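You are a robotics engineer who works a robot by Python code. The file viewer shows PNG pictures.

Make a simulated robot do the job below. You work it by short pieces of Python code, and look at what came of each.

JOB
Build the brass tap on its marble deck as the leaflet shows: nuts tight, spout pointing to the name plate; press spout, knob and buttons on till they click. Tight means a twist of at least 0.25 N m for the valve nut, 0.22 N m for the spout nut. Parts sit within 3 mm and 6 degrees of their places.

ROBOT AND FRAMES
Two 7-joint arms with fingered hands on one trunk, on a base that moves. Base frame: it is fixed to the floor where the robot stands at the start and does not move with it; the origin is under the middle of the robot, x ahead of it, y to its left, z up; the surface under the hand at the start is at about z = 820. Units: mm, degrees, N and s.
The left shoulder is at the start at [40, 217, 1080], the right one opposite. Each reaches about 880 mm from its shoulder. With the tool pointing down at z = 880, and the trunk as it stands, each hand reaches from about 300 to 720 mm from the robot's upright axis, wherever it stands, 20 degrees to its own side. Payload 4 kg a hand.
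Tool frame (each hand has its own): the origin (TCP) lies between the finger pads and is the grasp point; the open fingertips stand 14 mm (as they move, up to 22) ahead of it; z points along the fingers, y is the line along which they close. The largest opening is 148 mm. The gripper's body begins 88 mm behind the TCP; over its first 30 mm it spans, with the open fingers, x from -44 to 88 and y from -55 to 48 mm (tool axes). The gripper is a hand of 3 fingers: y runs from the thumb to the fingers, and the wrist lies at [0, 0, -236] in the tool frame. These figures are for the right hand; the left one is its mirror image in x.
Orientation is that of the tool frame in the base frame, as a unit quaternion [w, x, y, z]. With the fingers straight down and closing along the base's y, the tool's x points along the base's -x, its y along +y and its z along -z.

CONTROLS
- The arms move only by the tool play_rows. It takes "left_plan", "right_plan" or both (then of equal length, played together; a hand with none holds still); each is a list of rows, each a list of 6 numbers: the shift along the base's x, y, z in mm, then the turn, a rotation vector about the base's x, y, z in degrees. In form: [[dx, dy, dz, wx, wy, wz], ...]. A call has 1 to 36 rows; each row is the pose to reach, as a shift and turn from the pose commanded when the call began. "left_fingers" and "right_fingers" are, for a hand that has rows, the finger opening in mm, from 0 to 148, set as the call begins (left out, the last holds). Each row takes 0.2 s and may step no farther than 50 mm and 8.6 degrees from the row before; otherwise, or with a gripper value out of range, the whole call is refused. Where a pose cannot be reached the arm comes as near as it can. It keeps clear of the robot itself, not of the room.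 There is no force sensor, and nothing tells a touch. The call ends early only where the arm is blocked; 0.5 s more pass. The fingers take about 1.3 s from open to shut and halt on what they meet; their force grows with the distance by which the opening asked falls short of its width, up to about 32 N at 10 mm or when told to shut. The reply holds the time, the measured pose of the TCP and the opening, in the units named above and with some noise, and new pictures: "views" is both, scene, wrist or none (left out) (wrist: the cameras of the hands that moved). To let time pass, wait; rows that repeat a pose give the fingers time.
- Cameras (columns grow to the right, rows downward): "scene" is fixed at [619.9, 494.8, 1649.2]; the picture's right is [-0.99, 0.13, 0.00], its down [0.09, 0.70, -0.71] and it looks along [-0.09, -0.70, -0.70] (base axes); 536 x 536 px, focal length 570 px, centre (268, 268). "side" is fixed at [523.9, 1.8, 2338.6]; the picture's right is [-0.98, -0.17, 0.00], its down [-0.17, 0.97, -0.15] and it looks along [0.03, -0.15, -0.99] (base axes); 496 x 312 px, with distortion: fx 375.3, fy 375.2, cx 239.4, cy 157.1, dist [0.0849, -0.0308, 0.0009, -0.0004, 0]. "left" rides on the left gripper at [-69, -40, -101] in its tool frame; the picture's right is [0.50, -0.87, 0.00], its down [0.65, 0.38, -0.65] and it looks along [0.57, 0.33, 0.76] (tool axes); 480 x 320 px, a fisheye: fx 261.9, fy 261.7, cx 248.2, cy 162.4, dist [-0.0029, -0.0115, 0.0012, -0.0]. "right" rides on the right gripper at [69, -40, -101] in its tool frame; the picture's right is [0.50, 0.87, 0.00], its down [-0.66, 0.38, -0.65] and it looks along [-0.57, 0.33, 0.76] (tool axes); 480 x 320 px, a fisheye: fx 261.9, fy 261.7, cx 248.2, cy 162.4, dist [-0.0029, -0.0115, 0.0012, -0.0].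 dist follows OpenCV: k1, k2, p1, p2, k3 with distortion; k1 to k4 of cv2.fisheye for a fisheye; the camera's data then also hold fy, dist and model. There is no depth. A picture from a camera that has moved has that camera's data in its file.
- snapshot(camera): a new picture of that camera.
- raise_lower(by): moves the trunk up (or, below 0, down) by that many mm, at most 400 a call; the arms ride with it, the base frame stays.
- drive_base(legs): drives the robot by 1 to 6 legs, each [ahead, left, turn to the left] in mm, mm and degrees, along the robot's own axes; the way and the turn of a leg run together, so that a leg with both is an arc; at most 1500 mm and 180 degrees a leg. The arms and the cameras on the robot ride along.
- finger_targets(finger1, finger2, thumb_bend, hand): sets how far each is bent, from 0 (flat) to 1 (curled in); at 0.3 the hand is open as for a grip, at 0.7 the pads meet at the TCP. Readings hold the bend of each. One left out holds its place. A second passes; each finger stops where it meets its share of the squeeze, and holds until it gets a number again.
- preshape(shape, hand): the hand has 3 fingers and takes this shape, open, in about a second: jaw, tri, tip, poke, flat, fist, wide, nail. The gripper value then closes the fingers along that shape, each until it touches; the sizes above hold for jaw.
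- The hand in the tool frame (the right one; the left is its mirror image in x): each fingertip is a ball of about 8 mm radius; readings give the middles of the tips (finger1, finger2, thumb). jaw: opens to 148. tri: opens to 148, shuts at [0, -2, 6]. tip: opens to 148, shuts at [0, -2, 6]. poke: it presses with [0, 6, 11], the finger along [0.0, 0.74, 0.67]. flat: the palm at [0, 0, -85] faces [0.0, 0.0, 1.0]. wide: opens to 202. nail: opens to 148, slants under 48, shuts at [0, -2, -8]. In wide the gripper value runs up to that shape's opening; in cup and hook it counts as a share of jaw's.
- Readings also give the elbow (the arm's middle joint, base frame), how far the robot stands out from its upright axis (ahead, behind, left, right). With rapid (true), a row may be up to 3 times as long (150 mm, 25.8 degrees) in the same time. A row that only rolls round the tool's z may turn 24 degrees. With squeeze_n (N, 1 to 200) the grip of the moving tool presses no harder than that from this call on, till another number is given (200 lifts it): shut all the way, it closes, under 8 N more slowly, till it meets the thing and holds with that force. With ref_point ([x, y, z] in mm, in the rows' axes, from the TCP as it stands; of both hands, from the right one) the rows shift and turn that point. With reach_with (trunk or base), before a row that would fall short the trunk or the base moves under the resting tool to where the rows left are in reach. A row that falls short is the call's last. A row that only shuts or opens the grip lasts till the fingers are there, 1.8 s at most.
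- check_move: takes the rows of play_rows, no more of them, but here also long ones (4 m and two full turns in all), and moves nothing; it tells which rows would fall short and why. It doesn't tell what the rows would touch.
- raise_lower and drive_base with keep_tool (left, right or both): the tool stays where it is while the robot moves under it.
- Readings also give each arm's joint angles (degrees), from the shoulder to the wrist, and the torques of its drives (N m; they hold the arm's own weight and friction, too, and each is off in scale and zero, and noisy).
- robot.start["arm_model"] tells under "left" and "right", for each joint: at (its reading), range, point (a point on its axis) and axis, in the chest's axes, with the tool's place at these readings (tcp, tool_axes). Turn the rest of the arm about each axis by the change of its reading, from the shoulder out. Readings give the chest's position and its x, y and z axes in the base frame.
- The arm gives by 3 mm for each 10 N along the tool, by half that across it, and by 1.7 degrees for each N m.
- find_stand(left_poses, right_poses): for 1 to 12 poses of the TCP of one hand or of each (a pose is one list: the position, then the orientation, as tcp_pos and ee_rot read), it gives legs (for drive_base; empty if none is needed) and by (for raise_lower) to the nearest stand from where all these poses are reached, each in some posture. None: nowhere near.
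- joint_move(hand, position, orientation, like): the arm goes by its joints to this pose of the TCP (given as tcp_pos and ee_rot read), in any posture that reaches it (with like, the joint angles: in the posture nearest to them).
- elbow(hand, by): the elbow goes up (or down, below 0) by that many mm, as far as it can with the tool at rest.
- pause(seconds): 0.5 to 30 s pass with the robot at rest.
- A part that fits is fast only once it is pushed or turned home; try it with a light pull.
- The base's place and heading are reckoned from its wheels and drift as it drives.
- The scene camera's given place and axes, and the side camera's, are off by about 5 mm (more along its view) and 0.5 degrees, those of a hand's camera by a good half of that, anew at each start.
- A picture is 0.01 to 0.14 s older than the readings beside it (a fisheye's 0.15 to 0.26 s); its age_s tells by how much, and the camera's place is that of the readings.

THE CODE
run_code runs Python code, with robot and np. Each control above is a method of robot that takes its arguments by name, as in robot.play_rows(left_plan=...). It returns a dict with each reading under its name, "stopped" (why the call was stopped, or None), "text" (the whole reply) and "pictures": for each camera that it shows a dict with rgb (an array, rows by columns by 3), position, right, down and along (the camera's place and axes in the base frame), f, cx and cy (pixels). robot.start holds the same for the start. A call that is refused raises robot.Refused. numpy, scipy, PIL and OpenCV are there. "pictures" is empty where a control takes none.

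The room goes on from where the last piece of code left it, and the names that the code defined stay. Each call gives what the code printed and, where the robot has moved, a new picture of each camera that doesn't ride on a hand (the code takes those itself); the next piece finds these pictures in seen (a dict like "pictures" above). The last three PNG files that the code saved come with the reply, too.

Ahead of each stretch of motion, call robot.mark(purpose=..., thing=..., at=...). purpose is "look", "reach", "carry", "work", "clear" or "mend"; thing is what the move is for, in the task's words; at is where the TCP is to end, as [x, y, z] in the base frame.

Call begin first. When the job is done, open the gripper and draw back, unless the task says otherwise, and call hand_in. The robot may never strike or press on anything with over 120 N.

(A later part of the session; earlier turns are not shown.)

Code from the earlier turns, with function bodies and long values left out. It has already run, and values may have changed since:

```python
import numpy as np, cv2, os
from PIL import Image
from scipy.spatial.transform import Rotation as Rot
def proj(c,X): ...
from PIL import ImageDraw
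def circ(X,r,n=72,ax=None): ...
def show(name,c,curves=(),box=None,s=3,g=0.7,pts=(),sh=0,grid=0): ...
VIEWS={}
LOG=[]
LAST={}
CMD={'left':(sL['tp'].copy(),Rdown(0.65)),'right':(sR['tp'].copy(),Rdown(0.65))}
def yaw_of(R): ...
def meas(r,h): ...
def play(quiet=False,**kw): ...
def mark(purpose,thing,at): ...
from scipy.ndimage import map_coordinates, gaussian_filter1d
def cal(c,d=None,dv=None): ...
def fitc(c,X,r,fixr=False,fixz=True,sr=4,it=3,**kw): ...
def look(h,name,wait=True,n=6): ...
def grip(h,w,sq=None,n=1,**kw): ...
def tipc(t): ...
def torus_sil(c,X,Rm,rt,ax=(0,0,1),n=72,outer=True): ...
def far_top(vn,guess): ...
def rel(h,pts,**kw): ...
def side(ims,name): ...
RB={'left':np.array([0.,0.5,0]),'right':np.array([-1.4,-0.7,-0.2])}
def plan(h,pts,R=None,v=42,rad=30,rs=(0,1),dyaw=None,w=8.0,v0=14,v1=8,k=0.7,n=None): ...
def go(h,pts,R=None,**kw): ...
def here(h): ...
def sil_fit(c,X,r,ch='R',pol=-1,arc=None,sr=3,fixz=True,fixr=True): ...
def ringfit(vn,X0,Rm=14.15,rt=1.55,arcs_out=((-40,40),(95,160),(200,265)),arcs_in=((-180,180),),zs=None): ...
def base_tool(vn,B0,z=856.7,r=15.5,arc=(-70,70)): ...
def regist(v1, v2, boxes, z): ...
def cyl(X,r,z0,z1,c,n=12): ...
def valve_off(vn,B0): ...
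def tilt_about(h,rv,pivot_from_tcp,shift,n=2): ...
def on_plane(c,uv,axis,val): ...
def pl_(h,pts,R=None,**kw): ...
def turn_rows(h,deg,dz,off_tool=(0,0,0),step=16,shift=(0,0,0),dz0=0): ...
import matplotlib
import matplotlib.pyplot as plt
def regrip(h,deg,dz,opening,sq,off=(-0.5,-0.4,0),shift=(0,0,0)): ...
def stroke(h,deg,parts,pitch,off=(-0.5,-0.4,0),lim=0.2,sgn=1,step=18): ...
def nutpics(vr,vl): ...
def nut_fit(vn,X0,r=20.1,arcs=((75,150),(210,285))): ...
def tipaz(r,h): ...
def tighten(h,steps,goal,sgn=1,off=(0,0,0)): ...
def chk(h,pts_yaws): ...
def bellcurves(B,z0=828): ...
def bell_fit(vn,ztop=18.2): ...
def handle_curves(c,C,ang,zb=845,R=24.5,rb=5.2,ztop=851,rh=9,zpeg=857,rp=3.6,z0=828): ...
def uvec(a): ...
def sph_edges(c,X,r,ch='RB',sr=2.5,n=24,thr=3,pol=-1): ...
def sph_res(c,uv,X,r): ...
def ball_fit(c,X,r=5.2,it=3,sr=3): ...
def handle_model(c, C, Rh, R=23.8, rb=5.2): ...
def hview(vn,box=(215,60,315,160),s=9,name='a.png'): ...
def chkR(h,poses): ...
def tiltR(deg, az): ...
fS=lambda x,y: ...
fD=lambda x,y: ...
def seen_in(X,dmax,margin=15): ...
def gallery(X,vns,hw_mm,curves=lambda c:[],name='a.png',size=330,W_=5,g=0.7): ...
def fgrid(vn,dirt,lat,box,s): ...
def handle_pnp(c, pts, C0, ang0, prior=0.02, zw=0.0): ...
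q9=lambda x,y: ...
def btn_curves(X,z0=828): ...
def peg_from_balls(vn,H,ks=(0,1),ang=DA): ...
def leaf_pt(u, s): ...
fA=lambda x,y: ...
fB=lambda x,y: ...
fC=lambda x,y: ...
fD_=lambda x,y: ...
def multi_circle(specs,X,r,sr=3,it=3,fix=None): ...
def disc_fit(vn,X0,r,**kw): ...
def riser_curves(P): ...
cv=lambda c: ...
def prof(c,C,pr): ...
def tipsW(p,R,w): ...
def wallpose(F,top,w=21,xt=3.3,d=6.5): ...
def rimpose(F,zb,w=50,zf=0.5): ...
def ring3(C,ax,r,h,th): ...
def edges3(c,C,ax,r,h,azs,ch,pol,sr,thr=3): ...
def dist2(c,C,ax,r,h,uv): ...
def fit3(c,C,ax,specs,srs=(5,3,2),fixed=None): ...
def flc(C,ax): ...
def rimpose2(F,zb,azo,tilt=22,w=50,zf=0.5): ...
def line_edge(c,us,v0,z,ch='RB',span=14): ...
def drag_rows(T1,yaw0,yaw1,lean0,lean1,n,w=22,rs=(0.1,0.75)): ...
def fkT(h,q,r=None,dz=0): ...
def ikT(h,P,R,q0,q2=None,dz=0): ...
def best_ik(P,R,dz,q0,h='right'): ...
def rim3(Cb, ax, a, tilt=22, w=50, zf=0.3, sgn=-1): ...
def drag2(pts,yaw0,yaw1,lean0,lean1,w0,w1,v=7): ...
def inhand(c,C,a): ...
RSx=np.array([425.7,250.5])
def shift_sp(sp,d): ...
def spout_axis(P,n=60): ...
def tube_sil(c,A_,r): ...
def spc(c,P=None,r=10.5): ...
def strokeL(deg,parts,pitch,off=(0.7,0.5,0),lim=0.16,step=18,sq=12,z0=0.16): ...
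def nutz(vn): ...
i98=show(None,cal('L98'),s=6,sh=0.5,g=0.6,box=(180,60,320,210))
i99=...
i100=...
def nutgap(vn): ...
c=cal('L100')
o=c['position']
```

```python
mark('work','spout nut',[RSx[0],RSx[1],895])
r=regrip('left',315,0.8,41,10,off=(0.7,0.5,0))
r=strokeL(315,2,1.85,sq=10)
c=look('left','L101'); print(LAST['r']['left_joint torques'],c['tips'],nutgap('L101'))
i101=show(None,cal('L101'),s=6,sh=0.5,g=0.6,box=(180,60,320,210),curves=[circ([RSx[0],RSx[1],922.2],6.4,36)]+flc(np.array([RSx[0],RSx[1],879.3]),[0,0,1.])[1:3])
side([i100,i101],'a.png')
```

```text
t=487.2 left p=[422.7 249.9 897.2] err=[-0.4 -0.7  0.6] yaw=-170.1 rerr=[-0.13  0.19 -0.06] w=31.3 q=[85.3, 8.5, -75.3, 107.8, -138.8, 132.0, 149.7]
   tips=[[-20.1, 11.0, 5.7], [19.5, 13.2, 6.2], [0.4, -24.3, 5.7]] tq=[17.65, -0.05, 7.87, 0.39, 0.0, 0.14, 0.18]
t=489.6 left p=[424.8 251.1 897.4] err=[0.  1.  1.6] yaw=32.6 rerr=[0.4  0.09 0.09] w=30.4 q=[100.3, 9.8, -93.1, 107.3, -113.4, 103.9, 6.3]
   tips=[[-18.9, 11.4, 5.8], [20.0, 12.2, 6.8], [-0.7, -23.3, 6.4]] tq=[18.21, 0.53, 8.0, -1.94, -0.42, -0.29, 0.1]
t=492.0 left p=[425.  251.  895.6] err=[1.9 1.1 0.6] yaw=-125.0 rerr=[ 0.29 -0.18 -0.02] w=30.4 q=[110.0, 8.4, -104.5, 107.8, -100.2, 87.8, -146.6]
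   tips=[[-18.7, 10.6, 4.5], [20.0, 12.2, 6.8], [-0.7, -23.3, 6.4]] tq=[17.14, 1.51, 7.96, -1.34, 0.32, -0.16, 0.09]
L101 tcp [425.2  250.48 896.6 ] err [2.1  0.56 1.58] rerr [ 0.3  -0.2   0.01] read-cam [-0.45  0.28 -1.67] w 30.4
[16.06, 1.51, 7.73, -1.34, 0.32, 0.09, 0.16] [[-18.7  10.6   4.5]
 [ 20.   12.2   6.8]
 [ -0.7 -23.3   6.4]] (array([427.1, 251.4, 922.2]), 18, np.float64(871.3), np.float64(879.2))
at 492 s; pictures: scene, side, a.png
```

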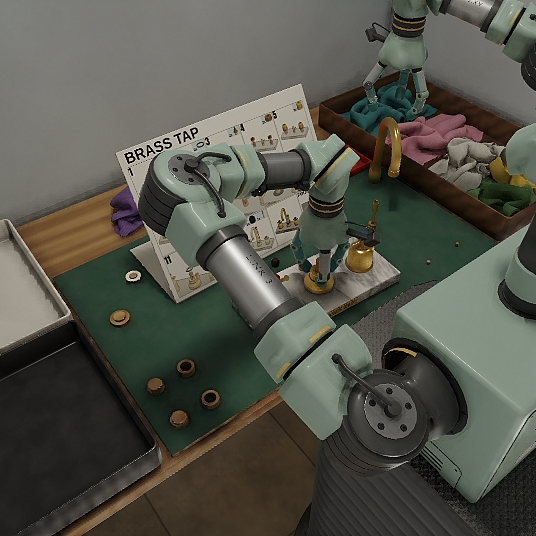

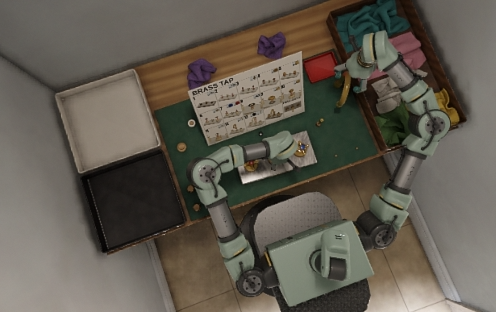

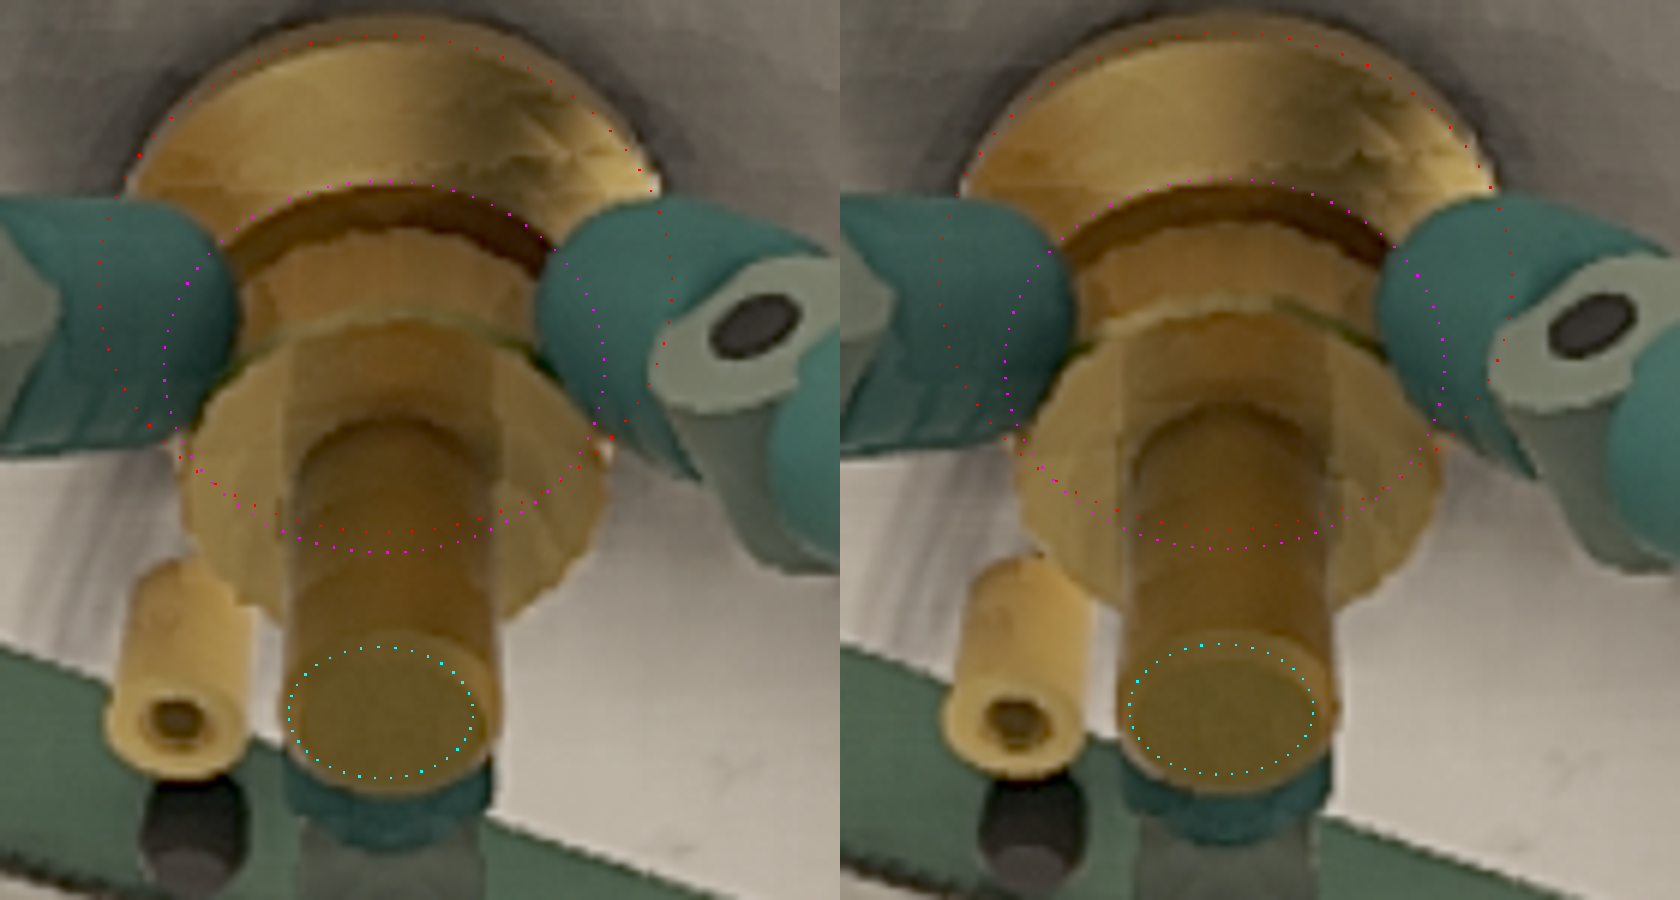

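```python
mark('work','spout nut',[RSx[0],RSx[1],894])
r=regrip('left',315,-0.3,41,11,off=(0.7,0.5,0))
r=strokeL(315,5,1.6,sq=11,step=21,lim=0.14,z0=0.14)
c=look('left','L102'); print(LAST['r']['left_joint torques'],c['tips'],nutgap('L102'))
i102=show(None,cal('L102'),s=6,sh=0.5,g=0.6,box=(180,60,320,210),curves=[circ([RSx[0],RSx[1],922.2],6.4,36)]+flc(np.array([RSx[0],RSx[1],879.3]),[0,0,1.])[1:3])
side([i101,i102],'a.png')
```

```text
t=498.0 left p=[424.  250.5 896. ] err=[ 0.9 -0.   1.3] yaw=-169.8 rerr=[0.19 0.13 0.2 ] w=30.3 q=[85.9, 8.5, -76.0, 107.6, -137.8, 131.2, 150.3]
   tips=[[-19.2, 11.2, 6.1], [20.4, 11.8, 6.1], [-0.3, -22.7, 5.2]] tq=[17.51, -0.03, 8.06, 0.29, -0.16, -0.05, 0.16]
t=499.2 left p=[424.3 250.9 894.3] err=[ 0.4 -0.1 -0.1] yaw=127.2 rerr=[ 0.36 -0.21  0.15] w=31.4 q=[92.6, 9.7, -83.6, 107.7, -125.8, 118.2, 95.1]
   tips=[[-19.2, 11.2, 6.1], [19.4, 11.5, 5.6], [-0.3, -22.7, 5.2]] tq=[18.66, 0.3, 8.82, -1.15, -0.18, -0.42, 0.11]
t=500.3 left p=[424.2 250.5 894.6] err=[-0.4 -0.1  0.4] yaw=64.0 rerr=[-0.    0.    0.03] w=31.4 q=[98.8, 10.1, -90.9, 107.5, -115.8, 106.6, 36.7]
   tips=[[-18.3, 12.1, 5.8], [19.4, 11.5, 5.6], [-0.3, -22.0, 5.4]] tq=[18.55, -0.98, 9.25, -0.91, -0.04, -0.69, 0.1]
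t=501.4 left p=[423.8 249.4 894.4] err=[-0.8 -0.3  0.5] yaw=0.7 rerr=[-0.02  0.26 -0.34] w=31.3 q=[103.6, 9.7, -96.2, 107.2, -108.7, 99.0, -24.4]
   tips=[[-18.3, 12.1, 5.8], [20.2, 11.8, 5.6], [-0.3, -22.0, 5.4]] tq=[17.19, 0.46, 9.47, -0.89, 0.55, -0.25, 0.09]
t=502.6 left p=[424.7 251.2 894.6] err=[0.9 1.8 1. ] yaw=-62.0 rerr=[ 0.23 -0.12 -0.01] w=31.4 q=[107.5, 9.0, -100.9, 107.5, -103.5, 92.7, -85.1]
   tips=[[-18.3, 12.1, 5.8], [20.5, 12.2, 5.9], [-0.3, -22.0, 5.4]] tq=[18.12, 2.1, 8.2, -1.02, 0.26, 0.1, 0.12]
t=504.2 left p=[424.4 250.5 893.6] err=[1.3 0.6 0.3] yaw=-124.8 rerr=[ 0.19 -0.12  0.21] w=31.4 q=[110.4, 8.4, -104.3, 107.6, -99.6, 87.9, -146.8]
   tips=[[-19.8, 10.7, 5.2], [20.5, 12.2, 5.9], [-0.2, -21.5, 5.7]] tq=[15.9, 2.17, 7.0, -2.1, -0.1, 0.03, 0.1]
L102 tcp [425.26 250.69 893.97] err [2.16 0.78 0.64] rerr [ 0.09 -0.09  0.32] read-cam [-0.81 -0.88 -1.11] w 31.5
[15.77, 2.71, 6.46, -2.47, -0.3, 0.14, 0.13] [[-19.8  10.7   5.2]
 [ 20.   11.9   4.7]
 [ -0.8 -22.7   4.6]] (array([426.9, 252. , 922.2]), 18, np.float64(871.2), np.float64(878.0))
at 505 s; pictures: scene, side, a.png
```

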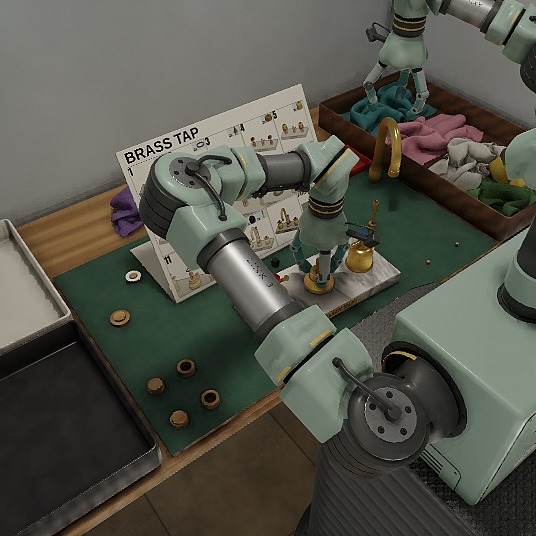

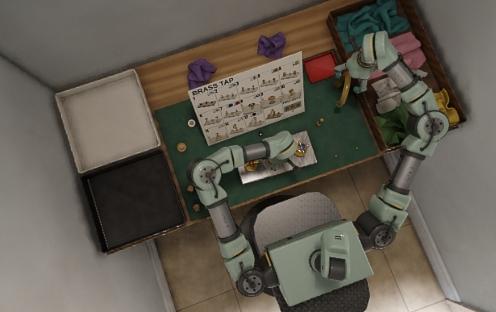

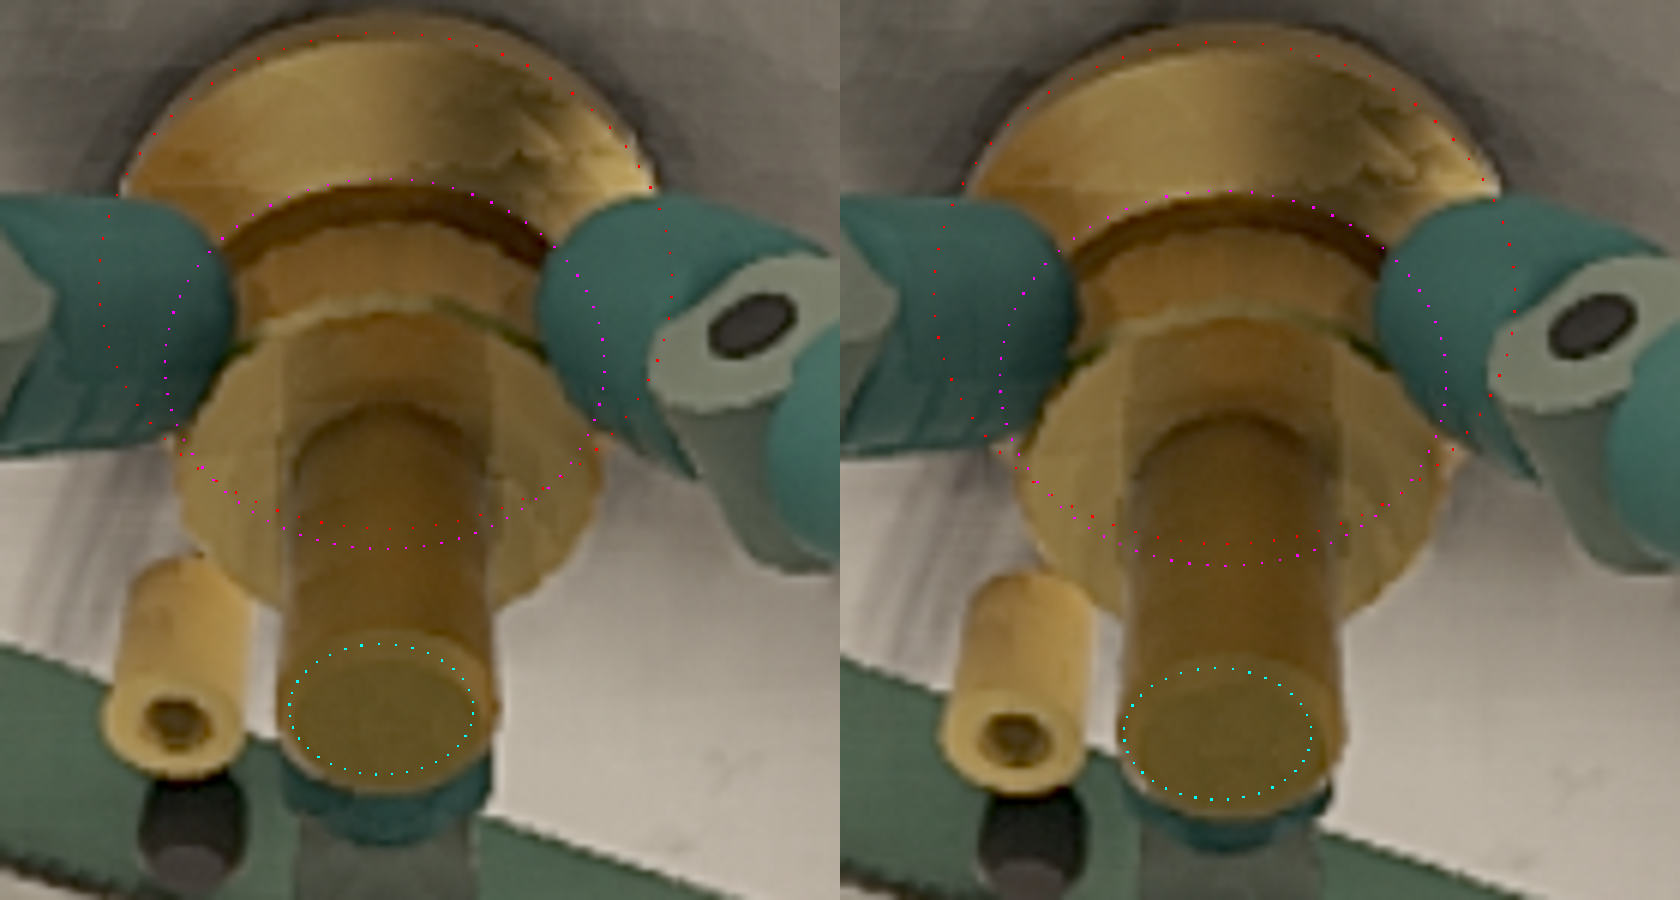

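```python
mark('work','spout nut',[RSx[0],RSx[1],893.5])
r=regrip('left',315,0.5,41,12,off=(0.7,0.5,0))
r=strokeL(80,1,1.6,sq=12,step=20,lim=0.13,z0=0.13)
if abs(r['left_joint torques'][6]-0.13)<0.13:
    r=strokeL(220,10,1.6,sq=12,step=22,lim=0.13,z0=0.13)
c=look('left','L103'); print(LAST['r']['left_joint torques'],c['tips'],nutgap('L103'))
i103=show(None,cal('L103'),s=6,sh=0.5,g=0.6,box=(180,60,320,210),curves=[circ([RSx[0],RSx[1],922.2],6.4,36)]+flc(np.array([RSx[0],RSx[1],879.3]),[0,0,1.])[1:3])
side([i102,i103],'a.png')
```

```text
t=510.2 left p=[423.8 249.8 893.7] err=[ 0.7 -0.8 -0.1] yaw=-169.9 rerr=[0.15 0.39 0.09] w=31.3 q=[86.8, 8.7, -76.6, 107.4, -136.0, 129.8, 151.0]
   tips=[[-18.9, 11.0, 5.4], [19.4, 11.6, 6.2], [0.5, -23.0, 6.4]] tq=[17.86, 0.18, 8.25, 0.18, -0.14, -0.07, 0.21]
t=511.8 left p=[424.7 250.7 892.5] err=[ 0.5 -0.3 -1. ] yaw=109.9 rerr=[-0.02 -0.23 -0.1 ] w=30.4 q=[95.4, 10.1, -86.8, 107.9, -121.1, 112.8, 80.5]
   tips=[[-20.4, 10.6, 6.1], [20.5, 12.1, 4.7], [0.5, -23.0, 6.4]] tq=[18.73, 0.32, 9.01, -1.29, -0.22, -0.18, 0.1]
t=512.6 left p=[424.7 251.3 893.3] err=[ 0.2  0.4 -0.1] yaw=88.3 rerr=[ 0.22 -0.06  0.27] w=29.4 q=[96.8, 10.0, -88.6, 107.5, -118.8, 110.3, 59.5]
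   tips=[[-20.7, 12.2, 6.3], [19.7, 11.7, 6.4], [0.5, -23.0, 6.4]] tq=[18.87, 0.23, 8.69, -1.25, -0.21, -0.39, 0.09]
t=513.7 left p=[424.9 251.1 893.3] err=[0.3 0.5 0. ] yaw=66.2 rerr=[ 0.2  -0.1   0.21] w=29.3 q=[98.9, 10.0, -91.1, 107.4, -115.6, 106.7, 38.7]
   tips=[[-20.7, 12.2, 6.3], [19.7, 11.7, 6.4], [0.5, -23.0, 6.4]] tq=[18.0, 1.09, 9.0, -1.35, -0.36, -0.18, 0.18]
t=514.7 left p=[425.  250.8 892.9] err=[ 0.2  0.5 -0.3] yaw=43.9 rerr=[ 0.16  0.02 -0.08] w=30.6 q=[100.7, 10.0, -93.2, 107.5, -112.9, 103.3, 17.9]
   tips=[[-19.8, 11.5, 6.1], [19.7, 13.3, 7.0], [0.5, -23.0, 6.4]] tq=[19.13, 1.31, 9.34, -1.65, -0.46, -0.51, 0.15]
t=515.6 left p=[425.2 251.  892.9] err=[ 0.4  1.  -0.2] yaw=22.4 rerr=[0.09 0.08 0.44] w=30.5 q=[102.4, 9.7, -95.3, 107.1, -110.3, 100.4, -3.0]
   tips=[[-19.3, 11.9, 4.6], [20.1, 11.7, 6.0], [0.1, -22.1, 5.5]] tq=[19.18, 1.01, 9.6, -1.82, -0.47, -0.68, 0.09]
t=516.3 left p=[425.1 250.9 892.8] err=[ 0.5  1.2 -0.2] yaw=0.1 rerr=[0.14 0.21 0.15] w=30.7 q=[104.0, 9.5, -97.2, 107.1, -108.0, 97.9, -24.5]
   tips=[[-19.3, 11.9, 4.6], [20.1, 11.7, 6.0], [0.1, -22.1, 5.5]] tq=[19.09, 1.49, 9.12, -2.14, -0.4, -0.57, 0.11]
t=517.4 left p=[426.2 249.5 892.7] err=[ 1.8  0.  -0.2] yaw=-22.0 rerr=[ 0.11  0.04 -0.05] w=29.1 q=[105.6, 9.3, -98.9, 107.1, -106.0, 95.5, -46.0]
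   tips=[[-17.1, 10.8, 4.9], [18.6, 9.4, 4.2], [0.1, -20.2, 4.8]] tq=[17.17, 0.67, 7.96, -1.77, -0.2, -0.17, 0.17]
t=518.2 left p=[424.6 249.6 894.3] err=[0.6 0.2 1.5] yaw=-44.1 rerr=[ 0.34  0.05 -0.13] w=28.9 q=[106.9, 8.8, -100.5, 106.9, -104.1, 93.6, -67.5]
   tips=[[-15.3, 12.3, 4.3], [20.1, 7.9, 4.9], [0.2, -18.8, 5.4]] tq=[16.32, 0.02, 7.25, -1.59, 0.06, -0.36, 0.02]
t=519.1 left p=[424.8 248.7 894.2] err=[ 1.1 -0.7  1.5] yaw=-66.0 rerr=[-0.1   0.23 -0.  ] w=28.9 q=[107.3, 8.9, -100.9, 107.2, -103.4, 92.5, -89.0]
   tips=[[-16.4, 10.8, 3.7], [19.6, 9.7, 4.9], [0.2, -18.8, 5.4]] tq=[15.12, 1.44, 6.95, -1.07, 0.24, -0.07, 0.07]
t=519.9 left p=[421.2 246.9 894.2] err=[-2.2 -2.6  1.6] yaw=-88.1 rerr=[ 0.14  0.08 -0.06] w=27.7 q=[108.5, 8.6, -102.2, 107.3, -101.8, 90.7, -110.5]
   tips=[[-16.6, 7.6, 3.7], [21.8, 8.5, 6.6], [0.0, -16.5, 3.8]] tq=[13.76, 2.97, 2.97, -1.74, -0.81, 0.72, 0.04]
t=521.1 left p=[422.  251.7 893.9] err=[-1.2  2.   1.4] yaw=-110.0 rerr=[-0.11  0.3   0.01] w=26.4 q=[109.4, 8.8, -103.4, 107.5, -100.4, 89.1, -132.4]
   tips=[[-17.0, 10.6, 5.4], [20.5, 3.2, 4.1], [0.0, -16.5, 3.8]] tq=[16.52, 0.84, 7.26, -3.13, -1.06, -0.76, 0.14]
L103 tcp [423.57 250.96 894.48] err [0.38 1.25 2.  ] rerr [ 0.19  0.11 -0.04] read-cam [-2.38 -0.57 -0.64] w 26.0
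[14.22, 0.05, 6.43, -2.42, -0.81, -1.2, 0.12] [[-17.   10.6   5.4]
 [ 21.7   3.    5. ]
 [ -0.6 -16.6   4.7]] (array([428.2, 251.6, 922.2]), 10, np.float64(872.6), np.float64(875.7))
at 522 s; pictures: scene, side, a.png
```

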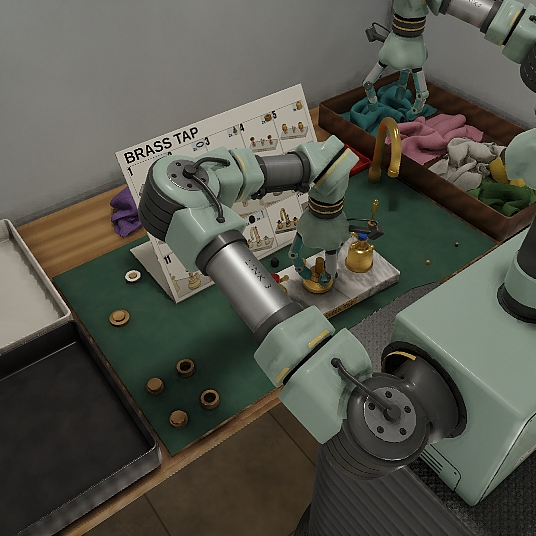

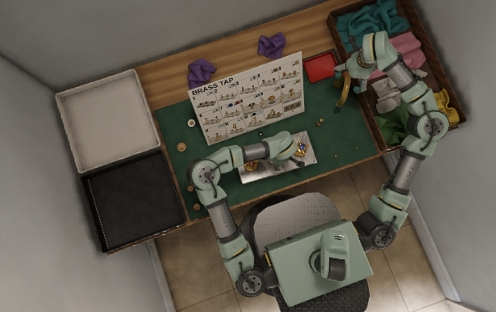

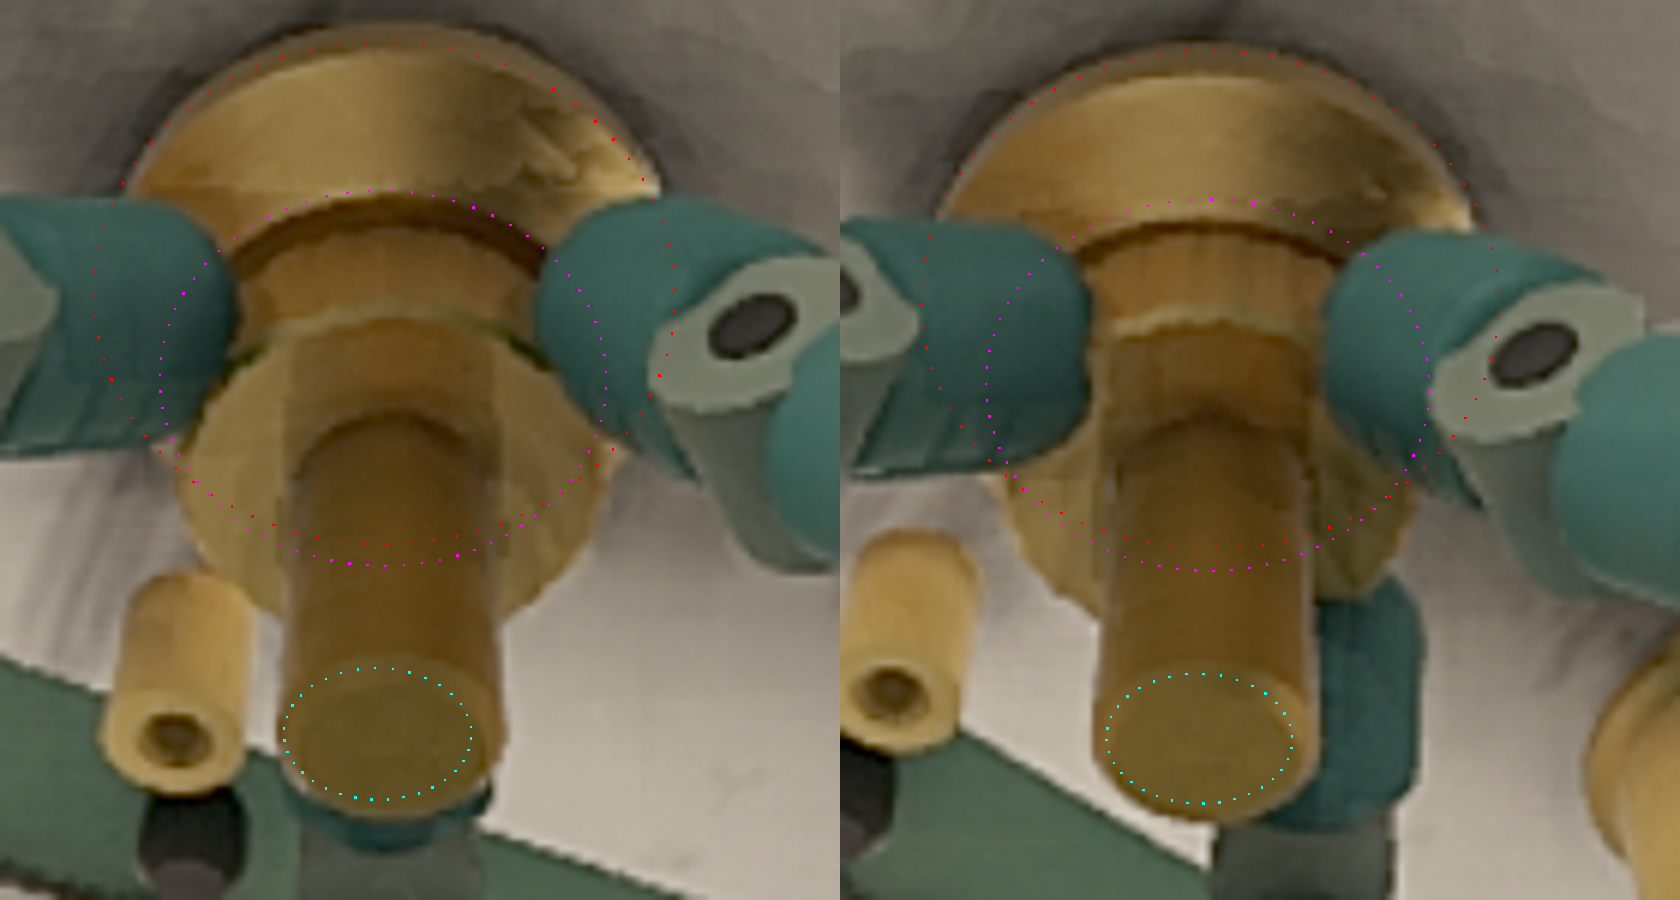

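```python
def nutz2(vn,plot=False):
    c=cal(vn); o=c['position']; img=np.asarray(c['rgb'],float)
    T,rr,uv,e=fitc(c,[RSx[0],RSx[1],922.2],6.9,ch='RB',pol=-1,sr=5,arc=(125,235),fixr=True)
    ax=T[:2]; a0=np.arctan2(o[1]-ax[1],o[0]-ax[0]); e_=np.array([np.cos(a0),np.sin(a0),0]); t=np.array([-e_[1],e_[0],0])
    zs=np.arange(865,906,0.1); res=[]
    for r_ in (17.3,8.2):
        pr=0
        for k in np.linspace(-3,3,7):
            P=np.array([[ax[0],ax[1],z] for z in zs])+np.sqrt(r_*r_-k*k)*e_+k*t
            uv_=proj(c,P)-0.5; pr=pr+map_coordinates(img@np.array([.5,.5,0]),[uv_[:,1],uv_[:,0]],order=1)/7
        res.append(pr)
    return T,zs,res
import matplotlib; matplotlib.use('Agg'); import matplotlib.pyplot as plt
fig,axs=plt.subplots(2,1,figsize=(14,10))
for i,vn in enumerate(['L98','L99','L100','L101','L102','L103']):
    T,zs,res=nutz2(vn); print(vn,T.round(1),cal(vn)['tp'].round(1))
    for a_,p_ in zip(axs,res): a_.plot(zs,p_+20*i,label=vn); a_.grid(True); a_.set_xticks(np.arange(866,906,2))
axs[0].legend(); fig.savefig('a.png')
```

```text
Traceback (most recent call last):
  File "code243", line 13, in <module>
    import matplotlib; matplotlib.use('Agg'); import matplotlib.pyplot as plt
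    ^^^^^^^^^^^^^^^^^
ModuleNotFoundError: No module named 'matplotlib'
at 522 s; pictures: none, as the robot has not moved
```

```python
im=Image.new('RGB',(1700,1100),'white'); dr=ImageDraw.Draw(im); cols=['black','red','green','blue','magenta','orange']
for z in range(866,906,2):
    dr.line([(z-865)*40,0,(z-865)*40,1100],fill=(220,220,220)); dr.text(((z-865)*40+2,2),str(z),fill='black')
for i,vn in enumerate(['L98','L99','L100','L101','L102','L103']):
    T,zs,res=nutz2(vn); print(vn,T.round(1),cal(vn)['tp'].round(1))
    for k,p_ in enumerate(res):
        dr.line([((z-865)*40,k*550+120+i*75-1.2*(v-60)) for z,v in zip(zs,p_)],fill=cols[i],width=2); dr.text((1650,k*550+120+i*75),vn,fill=cols[i])
im.save('a.png')
```

```text
L98 [426.2 251.  922.2] [424.8 250.7 901.3]
L99 [425.5 251.1 922.2] [425.  250.1 899.1]
L100 [426.7 251.7 922.2] [425.1 250.5 896.2]
L101 [427.1 251.4 922.2] [425.2 250.5 896.6]
L102 [426.9 252.  922.2] [425.3 250.7 894. ]
L103 [427.6 251.7 922.2] [423.6 251.  894.5]
at 522 s; pictures: a.png
```

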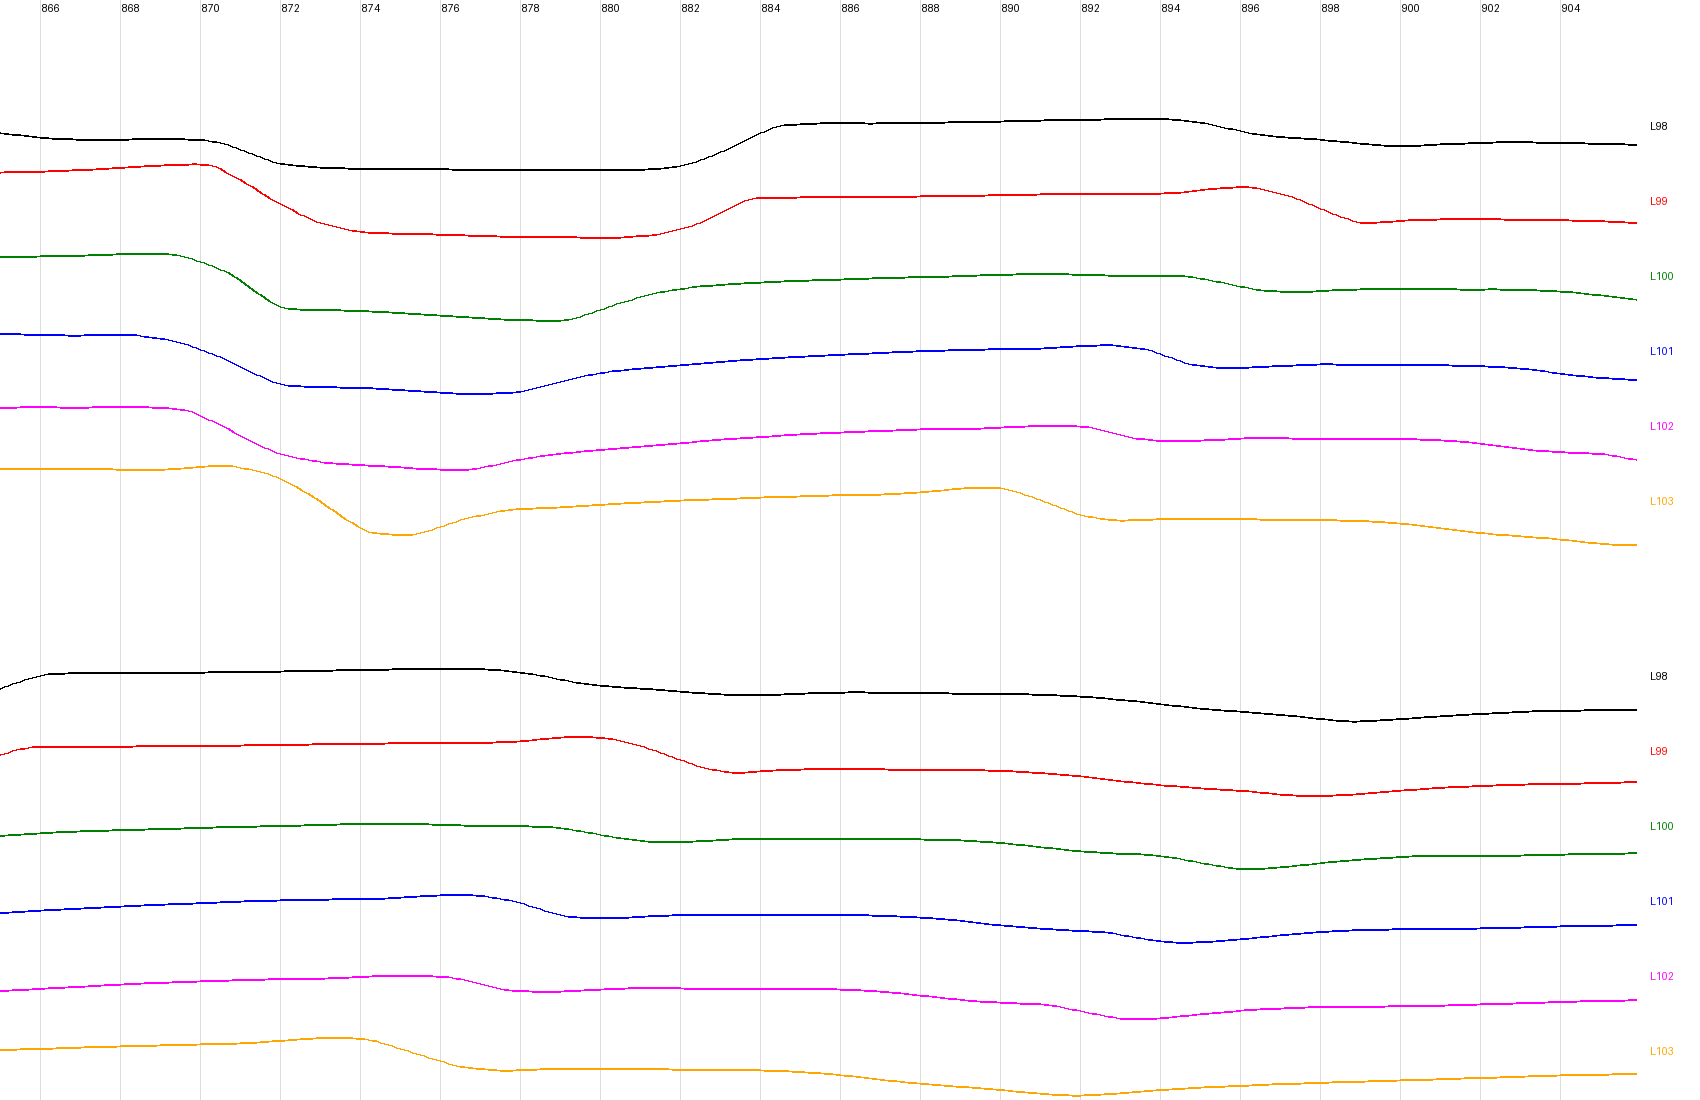

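```python
mark('work','spout nut',[RSx[0],RSx[1],892.3])
r=regrip('left',170,-0.6,42,20,off=(0.7,0.5,0),shift=(0.3,0,0))
c=look('left','L104'); print(LAST['r']['left_joint torques'],c['tips'],tipc(c['tips']))
offL=tipc(c['tips'])[0]*[1,1,0]; print(offL)
show('a.png',cal('L104'),s=7,sh=0.5,g=0.6,box=(170,60,330,210),curves=[circ([RSx[0],RSx[1],922.2],6.4,36)]+flc(np.array([RSx[0],RSx[1],879.3]),[0,0,1.])[1:3])
```

```text
t=525.9 left p=[426.2 250.8 894. ] err=[1.2 0.2 2.1] yaw=60.0 rerr=[-0.16 -0.04  0.02] w=27.6 q=[99.1, 10.2, -91.4, 107.3, -115.0, 105.8, 32.7]
   tips=[[-19.0, 11.1, 6.4], [19.0, 10.5, 6.8], [-0.6, -20.8, 5.1]] tq=[14.57, -1.54, 7.18, -0.5, 0.02, -0.49, 0.17]
L104 tcp [425.46 249.89 893.63] err [ 0.47 -0.67  1.74] rerr [-0.11  0.03  0.07] read-cam [ 0.85  0.27 -0.38] w 27.2
[14.34, -0.44, 5.8, -0.62, -0.01, -0.22, 0.1] [[-17.6  10.1   5.1]
 [ 17.1   9.3   4.6]
 [  0.7 -18.2   5.2]] (array([-0.448,  1.125,  4.967]), np.float64(11.358681618250479))
[-0.448  1.125  0.   ]
at 527 s; pictures: scene, side, a.png
```

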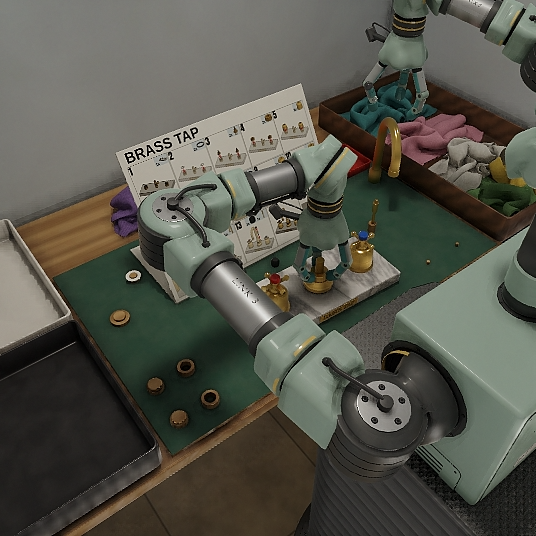

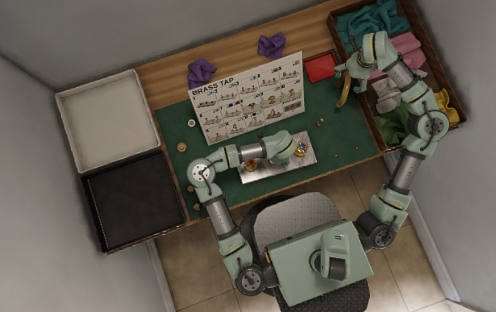

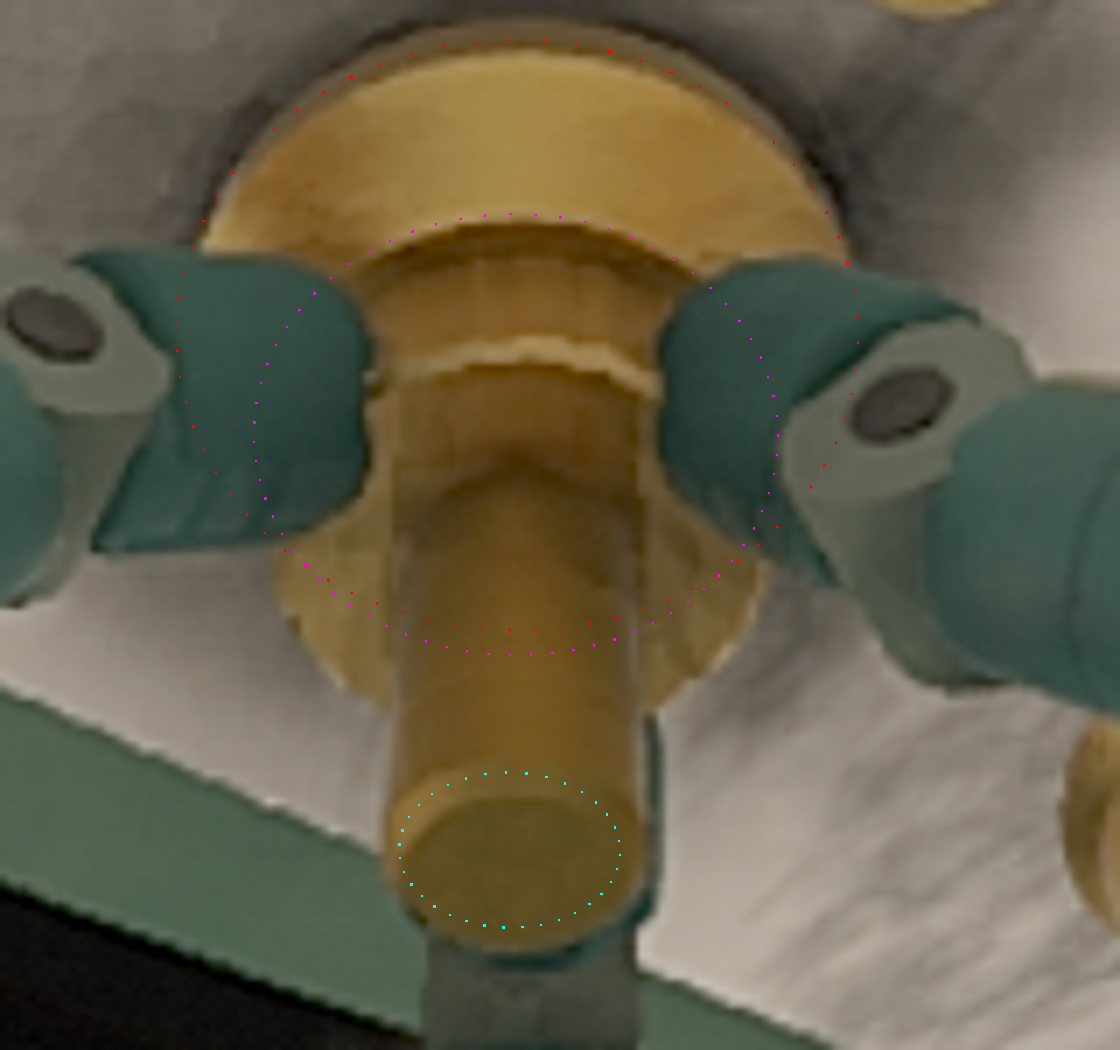

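```python
idx=[i for i,r in enumerate(LOG) if 'right_joint torques' in r and abs(r['right_joint torques'][6])>0.24]
keep=sorted(set(j for i in idx for j in range(i-4,i+1)))
for i in keep:
    r=LOG[i]; p,R=meas(r,'right'); t=np.array(r['right_fingertips'])
    print(round(r['time'],1),(p-RB['right']).round(1),'yaw',round(yaw_of(R)),'w',r['right_width'],'rho',np.hypot(t[:,0],t[:,1]).round(1),'z',t[:,2],'az',np.degrees(np.arctan2(t[:,1],t[:,0])).round(0),'tq1',r['right_joint torques'][0],'tq567',r['right_joint torques'][4:])
N0=np.array([459.7,448.9,838.])
vs=[v for d,v,a in seen_in(N0,200)]; print(vs)
gallery(N0,[v for v in ['L91','L92','L93'] if v in VIEWS],30,name='a.png',size=600,W_=3,g=0.6)
```

```text
146.6 [418.5 351.1 889.3] yaw 154 w 35.7 rho [25.2 25.6 26.3] z [5.9 5.2 5.9] az [ 27. 152. -90.] tq1 16.94 tq567 [0.6, 0.75, 0.0]
148.1 [417.9 350.9 889.1] yaw 76 w 36.2 rho [24.6 26.6 26.3] z [5.7 5.2 5.9] az [ 19. 148. -90.] tq1 17.48 tq567 [0.74, 0.67, 0.18]
149.7 [414.9 351.7 887.9] yaw -2 w 36.5 rho [24.2 27.1 25.2] z [5.1 5.2 6.1] az [ 25. 147. -90.] tq1 16.99 tq567 [-0.27, -0.35, 0.13]
151.0 [415.6 351.3 887.5] yaw -2 w 36.7 rho [22.  26.4 25. ] z [4.6 5.  5.6] az [ 26. 148. -92.] tq1 18.13 tq567 [-0.81, -0.53, 0.18]
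152.1 [415.3 351.6 887.6] yaw -11 w 36.7 rho [21.7 27.4 24.7] z [5.2 5.  5.5] az [ 26. 148. -90.] tq1 18.35 tq567 [-0.75, -0.02, 0.41]
158.5 [431.1 353.5 887.1] yaw 40 w 54.1 rho [34.3 34.5 36.2] z [5.6 5.6 6.5] az [ 28. 149. -89.] tq1 17.41 tq567 [-0.08, -0.05, -0.02]
160.5 [432.7 352.6 886.6] yaw 40 w 36.5 rho [24.6 25.3 24.1] z [5.3 4.5 4.9] az [ 33. 149. -91.] tq1 18.16 tq567 [-0.05, -0.16, -0.11]
161.4 [431.7 354.4 887. ] yaw 32 w 36.3 rho [24.9 24.4 24.6] z [4.  5.2 6. ] az [ 23. 146. -90.] tq1 19.04 tq567 [0.09, -0.17, -0.01]
162.1 [431.4 354.4 887. ] yaw 28 w 36.3 rho [25.  24.8 24.6] z [5.  5.4 6. ] az [ 20. 144. -90.] tq1 18.96 tq567 [0.32, -0.11, 0.24]
162.7 [431.4 354.4 887.1] yaw 26 w 36.6 rho [24.9 25.2 24.6] z [5.1 5.3 6. ] az [ 23. 144. -90.] tq1 18.01 tq567 [0.09, -0.12, 0.31]
163.3 [431.5 354.5 887.2] yaw 24 w 36.8 rho [25.7 23.9 24.6] z [4.9 5.3 6. ] az [ 26. 147. -90.] tq1 19.24 tq567 [0.01, -0.12, 0.41]
227.2 [421.5 149.7 887.9] yaw 59 w 35.2 rho [24.9 25.4 25. ] z [5.2 4.7 6.1] az [ 29. 150. -90.] tq1 15.33 tq567 [0.42, 0.5, 0.06]
228.1 [421.5 149.5 887.7] yaw 37 w 35.3 rho [24.3 25.8 25. ] z [5.1 4.9 6.1] az [ 28. 149. -90.] tq1 15.34 tq567 [0.27, 0.32, 0.11]
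229.2 [421.6 149.4 887.4] yaw 15 w 35.1 rho [25.2 25.7 23.7] z [4.9 4.8 5.3] az [ 27. 149. -90.] tq1 15.99 tq567 [-0.18, -0.22, 0.23]
229.7 [422.1 149.7 886.5] yaw 15 w 34.8 rho [24.2 24.9 23.7] z [4.2 5.4 5.3] az [ 26. 147. -90.] tq1 16.06 tq567 [-0.25, -0.32, 0.2]
230.6 [421.9 149.6 886.5] yaw 7 w 34.7 rho [24.2 25.6 23.7] z [4.2 5.  5.3] az [ 26. 150. -90.] tq1 15.57 tq567 [-0.16, -0.16, 0.36]
231.4 [421.9 149.8 886.5] yaw 2 w 34.7 rho [24.9 24.6 23.7] z [4.8 4.9 5.3] az [ 28. 147. -90.] tq1 15.71 tq567 [-0.22, -0.2, 0.45]
['L93', 'L92', 'L91', 'L43']
at 527 s; pictures: a.png
```

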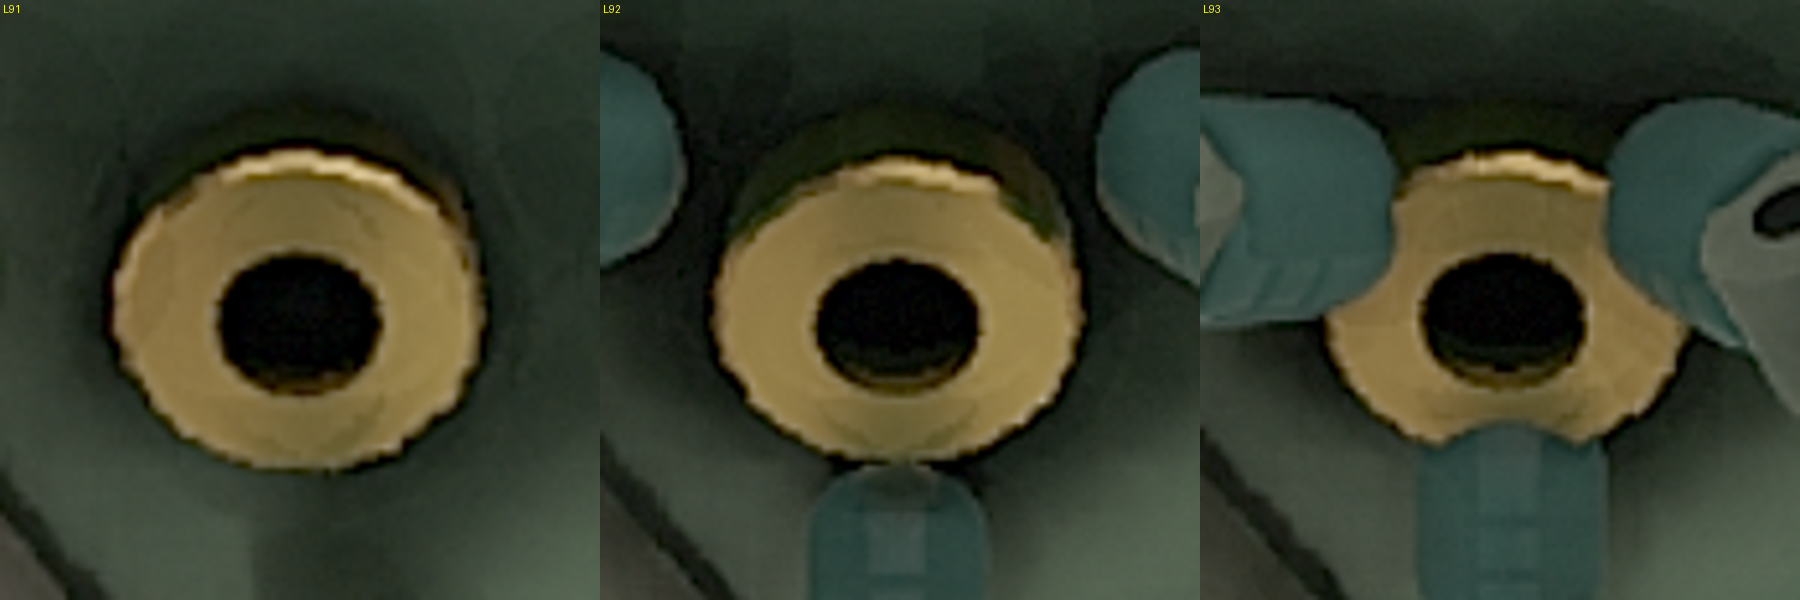

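```python
def tightenL(steps,goal,off,dz=0,sq=20):
    az0=tipaz(LAST['r'],'left')
    for i,s in enumerate(steps):
        r=play(left=turn_rows('left',-s,0,off,step=5.1,dz0=dz if i==0 else 0),quiet=True,squeeze_n=sq)
        p,R=meas(r,'left'); e=np.degrees(Rot.from_matrix(R@CMD['left'][1].T).as_rotvec()); tq=r['left_joint torques']; t=np.array(r['left_fingertips'])
        print('yaw',round(yaw_of(R),1),'lag',e[2].round(2),'T',round(0.105-tq[6],2),'tq1',tq[0],'tq56',tq[4:6],'err',(p-CMD['left'][0]).round(1),'az',tipaz(r,'left')-az0,'rho',np.hypot(t[:,0],t[:,1]).round(1),'z',t[:,2],'w',r['left_width'])
        if 0.105-tq[6]>=goal or np.abs(tipaz(r,'left')-az0).max()>14 or max(abs(tq[4]),abs(tq[5]))>1.4: break
    return r
r=tightenL([10]*4,0.2,(-0.2,0.6,0),dz=1.3)
```

```text
yaw 50.2 lag 0.15 T 0.0 tq1 16.23 tq56 [-0.12, -0.15] err [1.1 0.4 0.4] az [-9. -5.  0.] rho [19.3 20.1 18.2] z [5.1 4.4 5.2] w 26.5
yaw 40.2 lag 0.21 T 0.04 tq1 15.93 tq56 [0.66, 0.26] err [1.6 0.4 0.2] az [-14. -10.   0.] rho [17.6 21.1 18.2] z [4.1 5.  5.2] w 26.8
yaw 30.2 lag 0.23 T 0.14 tq1 14.06 tq56 [0.52, -0.2] err [ 1.2 -1.6  0.1] az [-14. -13.   0.] rho [17.6 21.9 18.2] z [4.1 5.2 5.2] w 25.9
yaw 20.3 lag 0.26 T 0.04 tq1 13.79 tq56 [0.2, 0.0] err [ 1.  -1.8  0.6] az [-14. -13.   0.] rho [17.6 21.9 18.2] z [4.1 5.2 5.2] w 25.4
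at 531 s; pictures: scene, side
```

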